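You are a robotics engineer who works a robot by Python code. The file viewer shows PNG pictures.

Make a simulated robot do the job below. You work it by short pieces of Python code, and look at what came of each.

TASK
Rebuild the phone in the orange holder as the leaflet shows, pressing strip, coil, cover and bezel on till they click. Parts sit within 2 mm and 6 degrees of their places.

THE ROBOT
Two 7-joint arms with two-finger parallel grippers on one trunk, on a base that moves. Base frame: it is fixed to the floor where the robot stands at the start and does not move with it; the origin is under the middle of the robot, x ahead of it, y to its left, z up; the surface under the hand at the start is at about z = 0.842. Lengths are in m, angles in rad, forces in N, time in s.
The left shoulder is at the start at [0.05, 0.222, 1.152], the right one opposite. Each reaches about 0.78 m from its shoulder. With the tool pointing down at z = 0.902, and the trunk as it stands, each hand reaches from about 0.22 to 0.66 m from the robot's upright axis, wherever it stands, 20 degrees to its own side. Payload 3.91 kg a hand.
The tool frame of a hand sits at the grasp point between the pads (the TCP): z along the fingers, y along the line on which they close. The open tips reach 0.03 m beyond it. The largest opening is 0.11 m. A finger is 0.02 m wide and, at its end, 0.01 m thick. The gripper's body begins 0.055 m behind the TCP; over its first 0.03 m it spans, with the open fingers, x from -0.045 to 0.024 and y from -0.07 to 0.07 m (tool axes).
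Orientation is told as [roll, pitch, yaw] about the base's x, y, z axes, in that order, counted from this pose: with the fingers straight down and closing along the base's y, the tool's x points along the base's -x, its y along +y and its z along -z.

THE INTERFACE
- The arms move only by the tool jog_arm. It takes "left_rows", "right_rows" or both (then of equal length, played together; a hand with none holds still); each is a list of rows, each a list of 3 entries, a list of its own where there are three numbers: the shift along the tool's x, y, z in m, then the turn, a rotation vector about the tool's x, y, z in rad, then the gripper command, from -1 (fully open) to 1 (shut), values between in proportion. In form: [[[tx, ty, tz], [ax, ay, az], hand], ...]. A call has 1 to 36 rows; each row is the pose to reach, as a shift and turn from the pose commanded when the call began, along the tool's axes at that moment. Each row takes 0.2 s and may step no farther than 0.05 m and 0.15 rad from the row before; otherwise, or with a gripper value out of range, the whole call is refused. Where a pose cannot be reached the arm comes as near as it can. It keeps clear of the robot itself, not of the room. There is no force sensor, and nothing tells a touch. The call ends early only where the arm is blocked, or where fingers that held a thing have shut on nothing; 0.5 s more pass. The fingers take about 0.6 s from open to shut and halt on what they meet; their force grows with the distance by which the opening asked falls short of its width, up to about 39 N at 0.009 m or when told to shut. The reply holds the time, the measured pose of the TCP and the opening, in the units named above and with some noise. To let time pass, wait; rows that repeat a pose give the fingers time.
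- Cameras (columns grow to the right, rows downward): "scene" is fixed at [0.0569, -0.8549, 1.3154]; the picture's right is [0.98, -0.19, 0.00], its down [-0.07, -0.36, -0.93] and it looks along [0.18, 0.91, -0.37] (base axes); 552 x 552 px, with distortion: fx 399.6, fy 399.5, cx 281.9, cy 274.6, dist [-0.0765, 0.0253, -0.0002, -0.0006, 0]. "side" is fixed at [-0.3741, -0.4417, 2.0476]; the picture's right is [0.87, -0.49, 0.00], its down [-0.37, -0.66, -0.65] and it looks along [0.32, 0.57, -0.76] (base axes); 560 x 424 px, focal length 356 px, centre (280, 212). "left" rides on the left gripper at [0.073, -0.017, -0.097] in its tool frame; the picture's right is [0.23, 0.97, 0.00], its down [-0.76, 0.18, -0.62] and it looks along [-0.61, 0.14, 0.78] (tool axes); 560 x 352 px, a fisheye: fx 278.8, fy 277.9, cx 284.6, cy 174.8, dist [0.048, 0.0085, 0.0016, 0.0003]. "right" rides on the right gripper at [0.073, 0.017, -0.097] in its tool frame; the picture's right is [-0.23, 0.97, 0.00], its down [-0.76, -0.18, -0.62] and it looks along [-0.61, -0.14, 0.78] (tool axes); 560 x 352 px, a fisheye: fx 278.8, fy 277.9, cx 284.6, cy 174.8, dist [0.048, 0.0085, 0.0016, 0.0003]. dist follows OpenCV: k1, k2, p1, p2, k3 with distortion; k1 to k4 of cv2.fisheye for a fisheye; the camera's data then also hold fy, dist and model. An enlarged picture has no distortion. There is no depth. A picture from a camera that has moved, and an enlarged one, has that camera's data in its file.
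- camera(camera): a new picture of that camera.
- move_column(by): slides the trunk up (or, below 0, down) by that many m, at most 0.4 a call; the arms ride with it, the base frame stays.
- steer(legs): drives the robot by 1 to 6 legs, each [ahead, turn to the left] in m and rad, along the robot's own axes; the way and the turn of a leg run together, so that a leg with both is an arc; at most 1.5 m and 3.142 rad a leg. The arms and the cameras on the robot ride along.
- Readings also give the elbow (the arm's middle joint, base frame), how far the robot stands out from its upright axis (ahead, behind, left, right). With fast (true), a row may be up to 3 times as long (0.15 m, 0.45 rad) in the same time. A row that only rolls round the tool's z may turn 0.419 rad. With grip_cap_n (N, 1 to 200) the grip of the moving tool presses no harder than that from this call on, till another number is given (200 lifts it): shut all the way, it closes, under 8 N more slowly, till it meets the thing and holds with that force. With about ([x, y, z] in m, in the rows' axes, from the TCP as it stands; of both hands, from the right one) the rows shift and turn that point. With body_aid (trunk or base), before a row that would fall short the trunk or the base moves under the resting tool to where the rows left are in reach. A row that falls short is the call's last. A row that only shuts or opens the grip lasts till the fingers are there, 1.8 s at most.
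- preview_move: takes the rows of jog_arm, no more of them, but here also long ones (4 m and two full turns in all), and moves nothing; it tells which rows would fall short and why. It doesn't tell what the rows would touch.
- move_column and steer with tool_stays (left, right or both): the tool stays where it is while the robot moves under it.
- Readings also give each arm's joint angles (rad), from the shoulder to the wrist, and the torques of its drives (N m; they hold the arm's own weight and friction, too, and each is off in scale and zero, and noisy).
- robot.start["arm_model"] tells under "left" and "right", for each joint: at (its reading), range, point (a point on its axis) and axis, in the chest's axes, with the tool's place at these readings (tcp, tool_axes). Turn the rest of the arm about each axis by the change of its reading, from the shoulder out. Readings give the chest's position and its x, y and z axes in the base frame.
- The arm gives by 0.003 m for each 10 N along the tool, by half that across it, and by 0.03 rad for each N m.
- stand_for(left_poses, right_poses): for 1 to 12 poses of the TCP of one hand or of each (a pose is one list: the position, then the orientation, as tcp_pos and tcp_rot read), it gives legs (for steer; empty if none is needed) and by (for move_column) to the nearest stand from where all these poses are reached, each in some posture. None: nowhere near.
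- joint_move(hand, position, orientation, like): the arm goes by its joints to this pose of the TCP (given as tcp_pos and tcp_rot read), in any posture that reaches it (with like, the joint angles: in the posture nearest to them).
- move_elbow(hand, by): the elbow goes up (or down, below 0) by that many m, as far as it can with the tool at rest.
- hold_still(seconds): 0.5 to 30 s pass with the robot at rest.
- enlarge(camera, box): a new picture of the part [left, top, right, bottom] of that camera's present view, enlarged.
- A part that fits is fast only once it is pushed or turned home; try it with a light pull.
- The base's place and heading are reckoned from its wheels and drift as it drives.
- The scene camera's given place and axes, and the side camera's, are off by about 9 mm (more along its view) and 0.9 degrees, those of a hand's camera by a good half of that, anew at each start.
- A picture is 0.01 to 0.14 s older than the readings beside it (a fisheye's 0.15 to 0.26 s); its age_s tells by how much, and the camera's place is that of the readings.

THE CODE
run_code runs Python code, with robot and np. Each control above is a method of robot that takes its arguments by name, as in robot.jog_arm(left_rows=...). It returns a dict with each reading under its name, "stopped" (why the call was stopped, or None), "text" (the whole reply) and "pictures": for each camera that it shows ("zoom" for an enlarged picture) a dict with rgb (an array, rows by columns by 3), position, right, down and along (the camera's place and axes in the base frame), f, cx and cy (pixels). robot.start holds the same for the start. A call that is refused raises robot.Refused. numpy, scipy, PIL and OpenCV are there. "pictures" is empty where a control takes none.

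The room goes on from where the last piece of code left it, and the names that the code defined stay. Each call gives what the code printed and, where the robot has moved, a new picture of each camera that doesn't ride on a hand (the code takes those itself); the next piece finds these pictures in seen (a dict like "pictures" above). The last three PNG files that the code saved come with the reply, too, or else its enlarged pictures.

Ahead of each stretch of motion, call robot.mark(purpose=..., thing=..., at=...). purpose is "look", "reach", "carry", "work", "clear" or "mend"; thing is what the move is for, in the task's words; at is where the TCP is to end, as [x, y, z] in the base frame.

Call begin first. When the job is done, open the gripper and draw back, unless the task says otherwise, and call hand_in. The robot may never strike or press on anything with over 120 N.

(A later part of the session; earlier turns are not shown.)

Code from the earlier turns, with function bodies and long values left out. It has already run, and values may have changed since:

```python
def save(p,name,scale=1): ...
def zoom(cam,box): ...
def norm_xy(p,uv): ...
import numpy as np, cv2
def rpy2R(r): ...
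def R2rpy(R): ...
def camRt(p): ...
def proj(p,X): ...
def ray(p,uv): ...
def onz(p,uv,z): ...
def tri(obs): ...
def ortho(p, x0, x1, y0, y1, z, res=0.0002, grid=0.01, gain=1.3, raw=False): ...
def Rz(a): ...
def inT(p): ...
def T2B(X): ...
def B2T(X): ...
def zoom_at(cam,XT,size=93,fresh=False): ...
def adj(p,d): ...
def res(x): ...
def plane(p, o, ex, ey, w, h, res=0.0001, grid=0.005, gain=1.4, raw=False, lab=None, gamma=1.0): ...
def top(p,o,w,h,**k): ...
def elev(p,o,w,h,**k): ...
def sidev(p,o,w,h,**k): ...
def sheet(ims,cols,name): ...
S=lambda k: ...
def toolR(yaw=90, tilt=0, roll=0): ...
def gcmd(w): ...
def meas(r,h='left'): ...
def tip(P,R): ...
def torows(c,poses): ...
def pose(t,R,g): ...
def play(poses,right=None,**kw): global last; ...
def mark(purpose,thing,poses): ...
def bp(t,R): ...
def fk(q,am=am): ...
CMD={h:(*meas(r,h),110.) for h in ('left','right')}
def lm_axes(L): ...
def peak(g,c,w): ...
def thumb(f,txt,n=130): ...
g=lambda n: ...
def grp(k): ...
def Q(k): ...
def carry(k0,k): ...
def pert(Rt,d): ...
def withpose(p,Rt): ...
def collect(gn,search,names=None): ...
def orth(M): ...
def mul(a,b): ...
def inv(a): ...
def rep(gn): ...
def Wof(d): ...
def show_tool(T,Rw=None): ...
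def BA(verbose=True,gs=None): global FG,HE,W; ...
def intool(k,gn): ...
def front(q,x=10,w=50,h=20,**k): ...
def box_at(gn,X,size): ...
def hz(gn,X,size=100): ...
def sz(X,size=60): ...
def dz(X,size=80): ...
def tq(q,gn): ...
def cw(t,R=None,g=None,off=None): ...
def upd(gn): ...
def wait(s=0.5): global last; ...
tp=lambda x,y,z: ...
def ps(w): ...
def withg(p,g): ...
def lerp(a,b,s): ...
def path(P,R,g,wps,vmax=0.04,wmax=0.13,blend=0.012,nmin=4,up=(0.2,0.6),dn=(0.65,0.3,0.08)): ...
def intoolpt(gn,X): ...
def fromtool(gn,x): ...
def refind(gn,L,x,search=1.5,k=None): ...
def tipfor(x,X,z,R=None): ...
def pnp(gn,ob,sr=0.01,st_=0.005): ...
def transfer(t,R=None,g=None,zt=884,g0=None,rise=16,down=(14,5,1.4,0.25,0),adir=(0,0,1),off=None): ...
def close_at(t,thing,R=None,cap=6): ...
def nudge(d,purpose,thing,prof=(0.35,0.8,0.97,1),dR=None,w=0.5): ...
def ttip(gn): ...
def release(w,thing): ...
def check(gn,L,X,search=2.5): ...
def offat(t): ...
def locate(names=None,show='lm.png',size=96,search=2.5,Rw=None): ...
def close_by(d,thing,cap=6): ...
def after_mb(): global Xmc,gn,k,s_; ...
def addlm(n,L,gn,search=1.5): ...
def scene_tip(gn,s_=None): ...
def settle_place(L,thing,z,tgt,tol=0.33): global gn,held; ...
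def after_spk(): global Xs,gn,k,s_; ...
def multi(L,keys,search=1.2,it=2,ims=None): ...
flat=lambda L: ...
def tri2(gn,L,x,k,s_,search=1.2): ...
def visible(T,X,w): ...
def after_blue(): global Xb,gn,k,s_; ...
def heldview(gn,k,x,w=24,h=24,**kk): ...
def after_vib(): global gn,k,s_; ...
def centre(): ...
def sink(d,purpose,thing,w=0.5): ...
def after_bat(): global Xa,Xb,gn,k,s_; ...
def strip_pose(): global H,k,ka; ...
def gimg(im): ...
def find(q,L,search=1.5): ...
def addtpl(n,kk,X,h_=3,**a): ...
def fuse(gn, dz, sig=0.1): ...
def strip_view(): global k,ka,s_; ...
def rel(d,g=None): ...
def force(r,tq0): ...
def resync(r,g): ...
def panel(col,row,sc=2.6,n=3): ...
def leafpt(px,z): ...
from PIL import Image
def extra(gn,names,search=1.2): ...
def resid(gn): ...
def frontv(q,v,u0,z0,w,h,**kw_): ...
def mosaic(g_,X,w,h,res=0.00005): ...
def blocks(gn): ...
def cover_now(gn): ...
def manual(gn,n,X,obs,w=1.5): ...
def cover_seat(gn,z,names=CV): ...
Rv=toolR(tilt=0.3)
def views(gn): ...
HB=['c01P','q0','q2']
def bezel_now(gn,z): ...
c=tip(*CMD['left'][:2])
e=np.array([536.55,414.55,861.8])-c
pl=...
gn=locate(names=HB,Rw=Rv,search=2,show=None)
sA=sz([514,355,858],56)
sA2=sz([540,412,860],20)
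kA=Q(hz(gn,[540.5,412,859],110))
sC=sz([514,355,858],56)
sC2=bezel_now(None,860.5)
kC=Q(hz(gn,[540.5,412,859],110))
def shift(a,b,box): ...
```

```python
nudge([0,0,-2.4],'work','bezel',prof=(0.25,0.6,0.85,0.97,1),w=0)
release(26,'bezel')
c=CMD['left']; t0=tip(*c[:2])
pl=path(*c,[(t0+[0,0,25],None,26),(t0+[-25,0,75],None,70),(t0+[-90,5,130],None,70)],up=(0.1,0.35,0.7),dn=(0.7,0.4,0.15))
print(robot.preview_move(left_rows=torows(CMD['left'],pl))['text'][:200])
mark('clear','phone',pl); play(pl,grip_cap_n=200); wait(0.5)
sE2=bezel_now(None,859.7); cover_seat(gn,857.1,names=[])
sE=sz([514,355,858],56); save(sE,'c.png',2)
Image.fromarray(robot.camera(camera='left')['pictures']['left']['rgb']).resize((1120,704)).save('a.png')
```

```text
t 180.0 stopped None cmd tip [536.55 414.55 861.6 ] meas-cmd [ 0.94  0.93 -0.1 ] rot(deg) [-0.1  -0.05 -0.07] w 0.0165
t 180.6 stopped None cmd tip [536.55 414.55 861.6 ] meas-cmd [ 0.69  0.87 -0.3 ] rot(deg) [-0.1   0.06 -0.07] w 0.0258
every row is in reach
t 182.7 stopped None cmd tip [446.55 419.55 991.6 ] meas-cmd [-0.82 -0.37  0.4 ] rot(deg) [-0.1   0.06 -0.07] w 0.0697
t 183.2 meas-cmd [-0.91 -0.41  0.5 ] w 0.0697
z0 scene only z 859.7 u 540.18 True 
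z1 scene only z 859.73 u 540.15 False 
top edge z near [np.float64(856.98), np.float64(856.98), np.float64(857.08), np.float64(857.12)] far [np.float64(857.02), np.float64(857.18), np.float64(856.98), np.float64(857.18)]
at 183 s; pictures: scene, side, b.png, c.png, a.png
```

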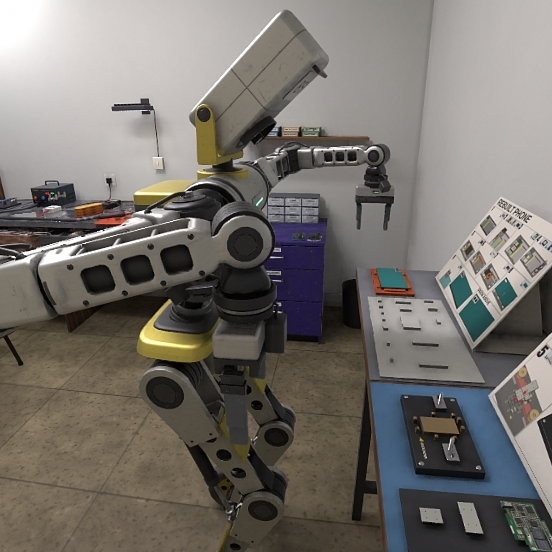

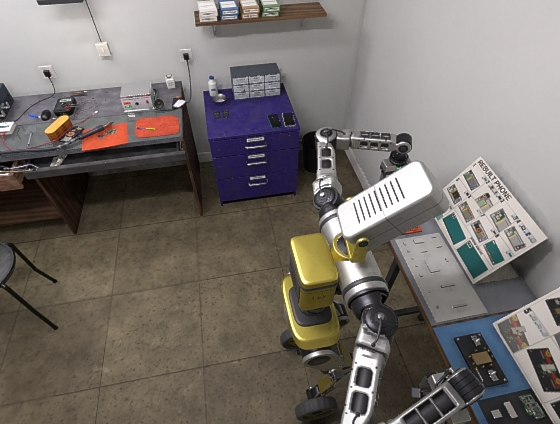

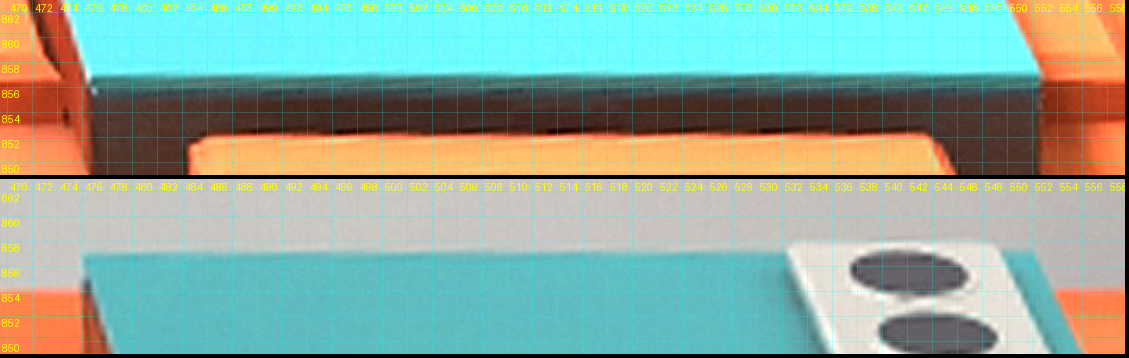

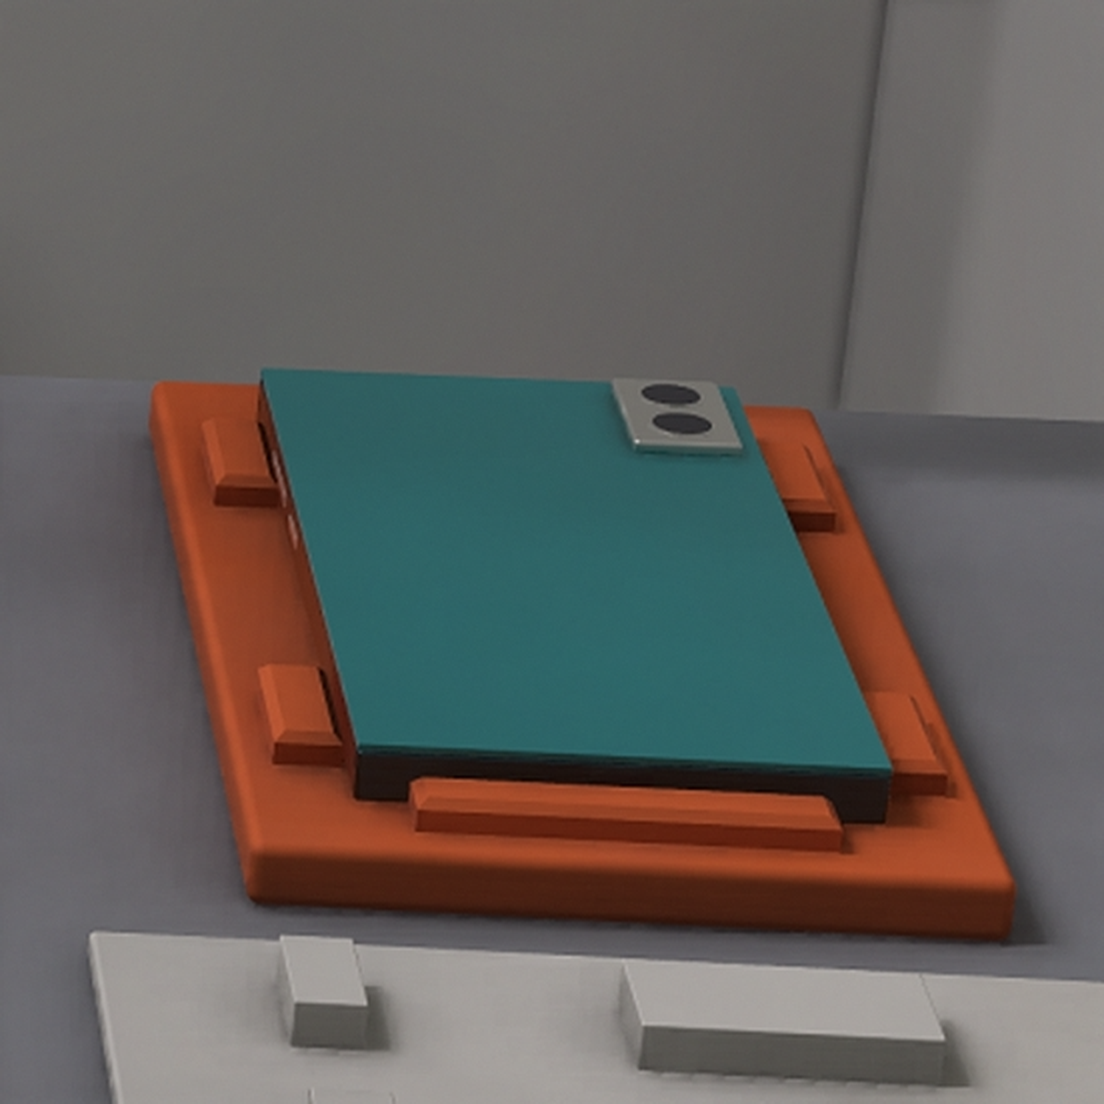

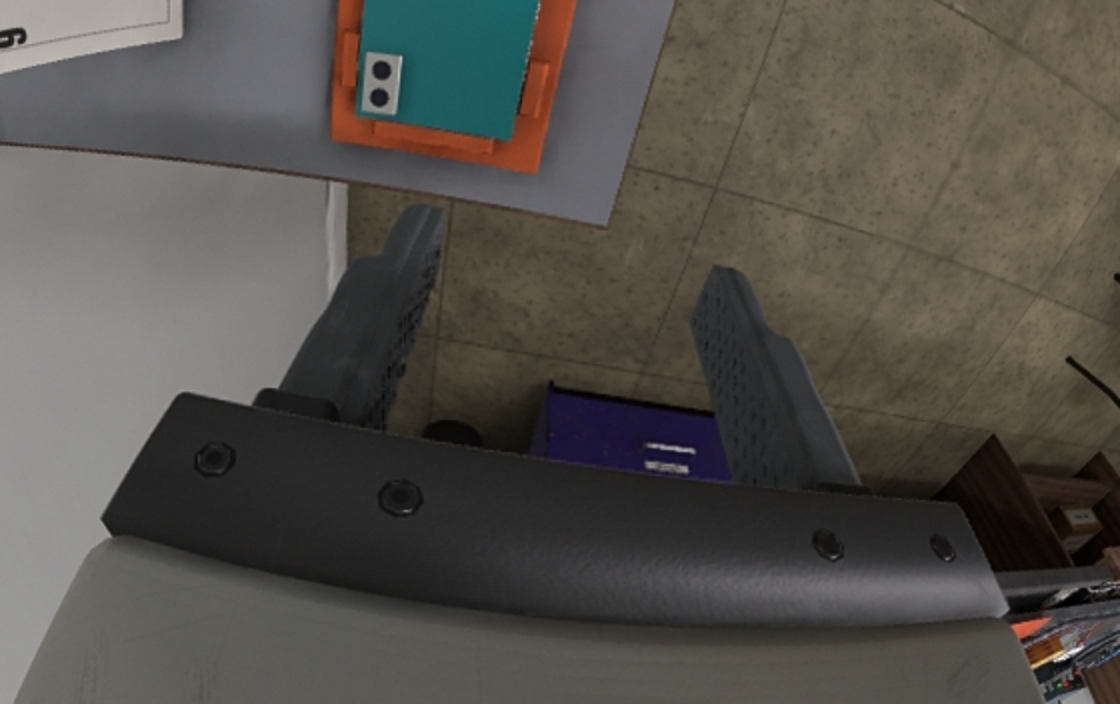

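```python
z=robot.enlarge(camera='scene',box=[355,255,495,395])['pictures']['zoom']; save(z,'a.png',1.8)
st=robot.start['pictures']; now={c_:robot.camera(camera=c_)['pictures'][c_] for c_ in ('scene','side')}
sheet([Image.fromarray(st['scene']['rgb']),Image.fromarray(now['scene']['rgb']),Image.fromarray(st['side']['rgb']),Image.fromarray(now['side']['rgb'])],2,'b.png')
save(robot.enlarge(camera='left',box=[160,0,290,100])['pictures']['zoom'],'c.png',1.6)
```

```text
at 183 s; pictures: a.png, b.png, c.png
```

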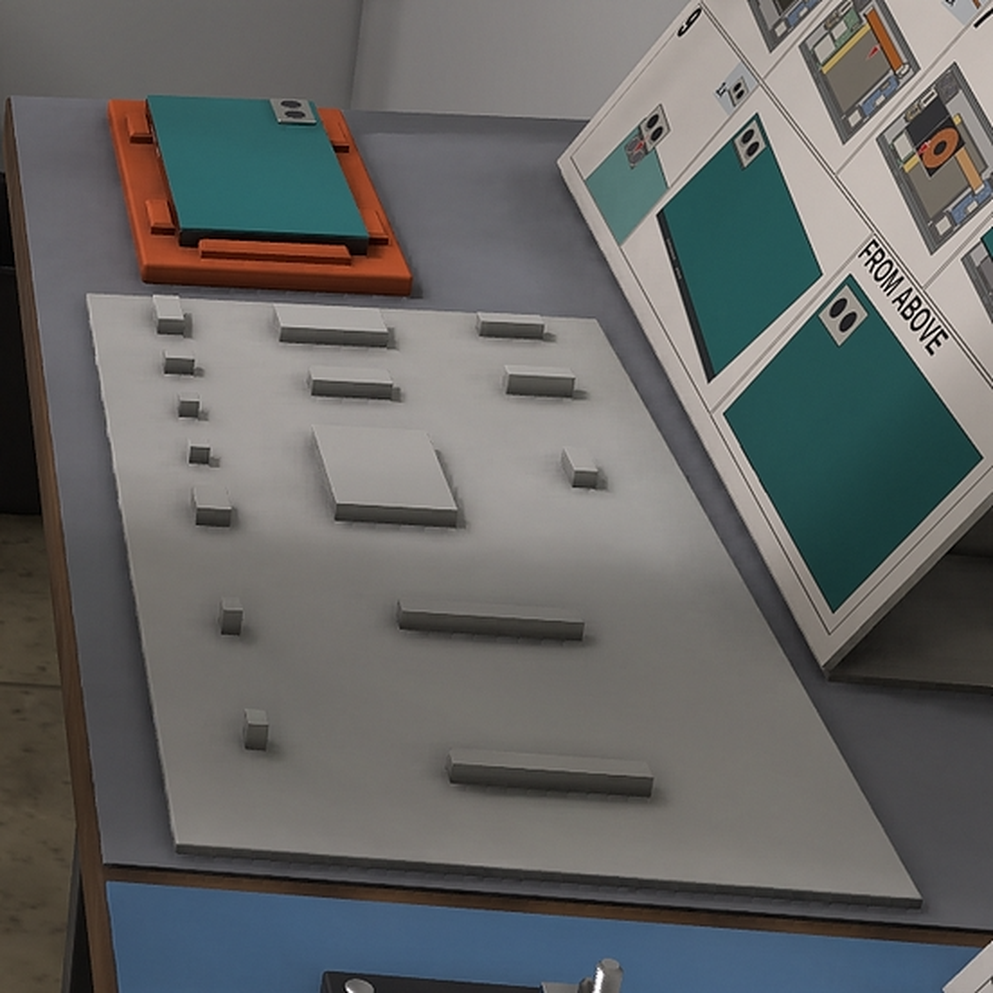

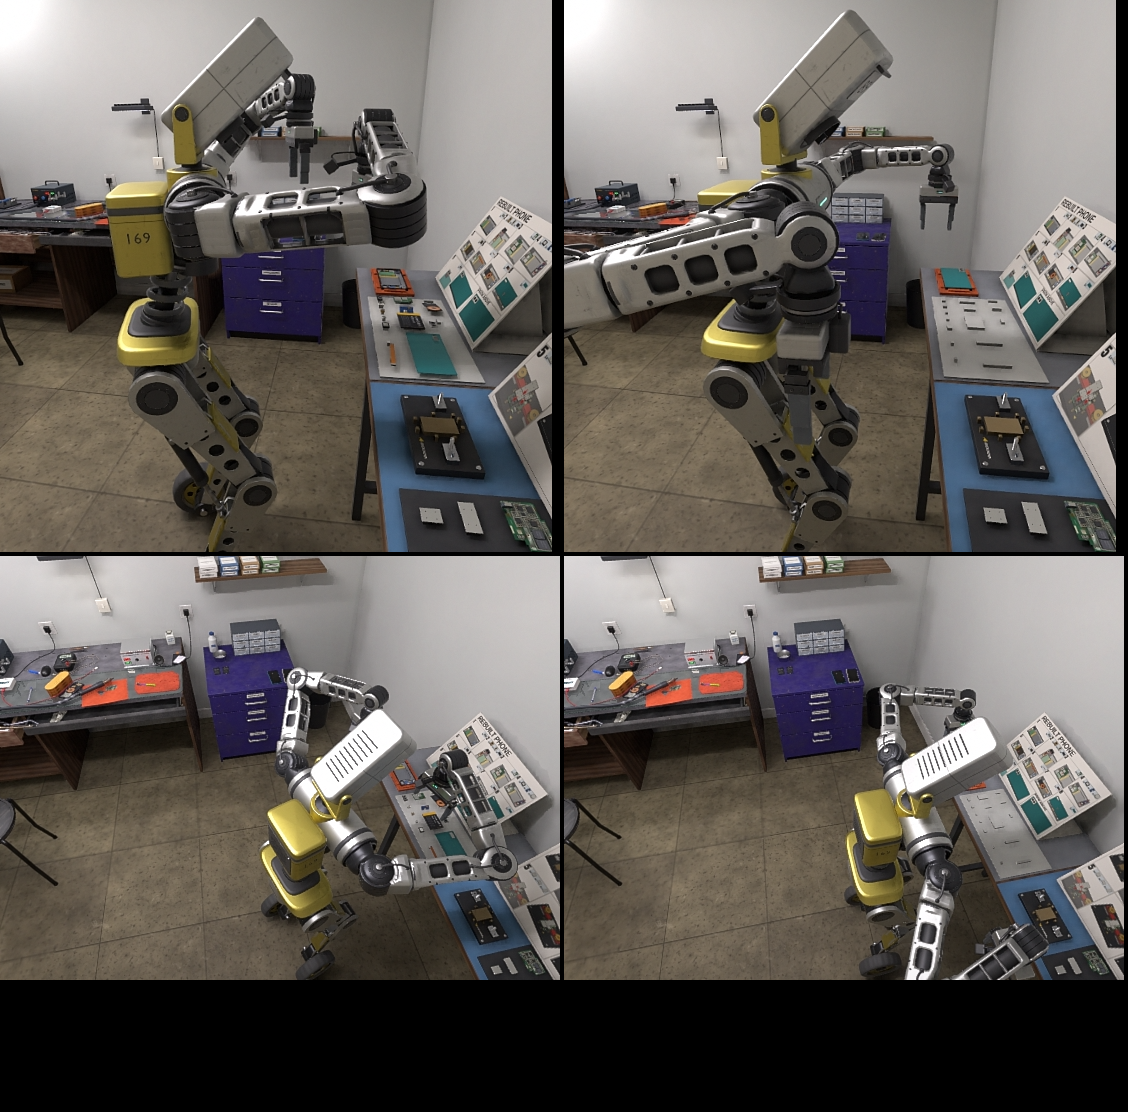

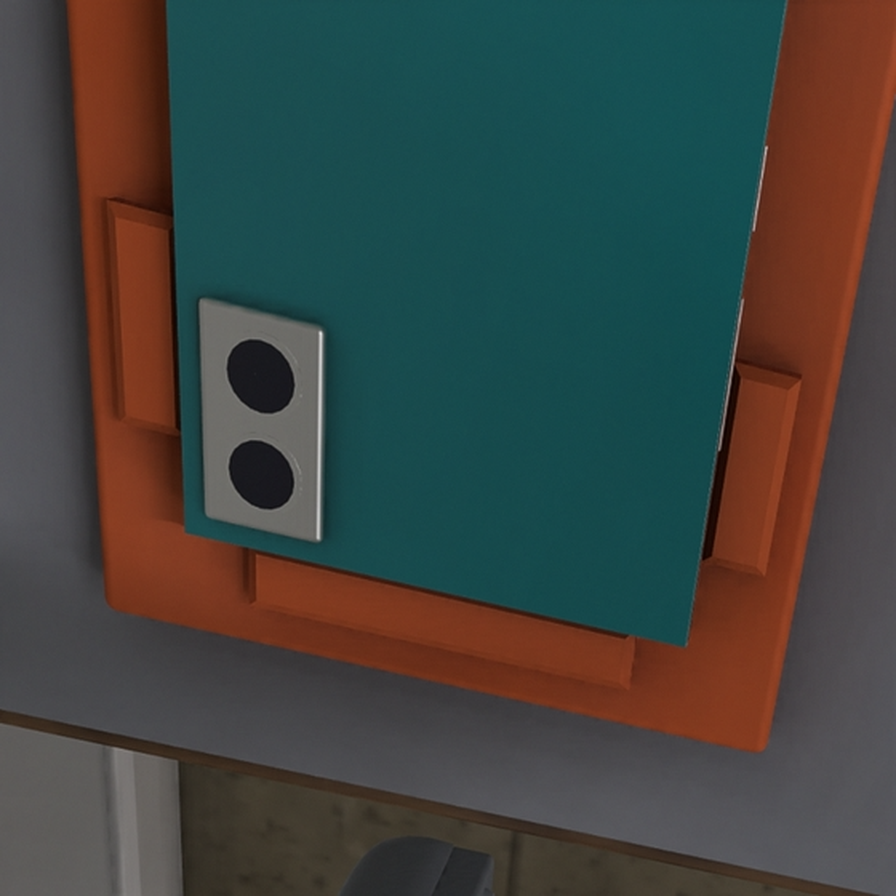

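Request:
hand_in()

```text
Handed in.
```

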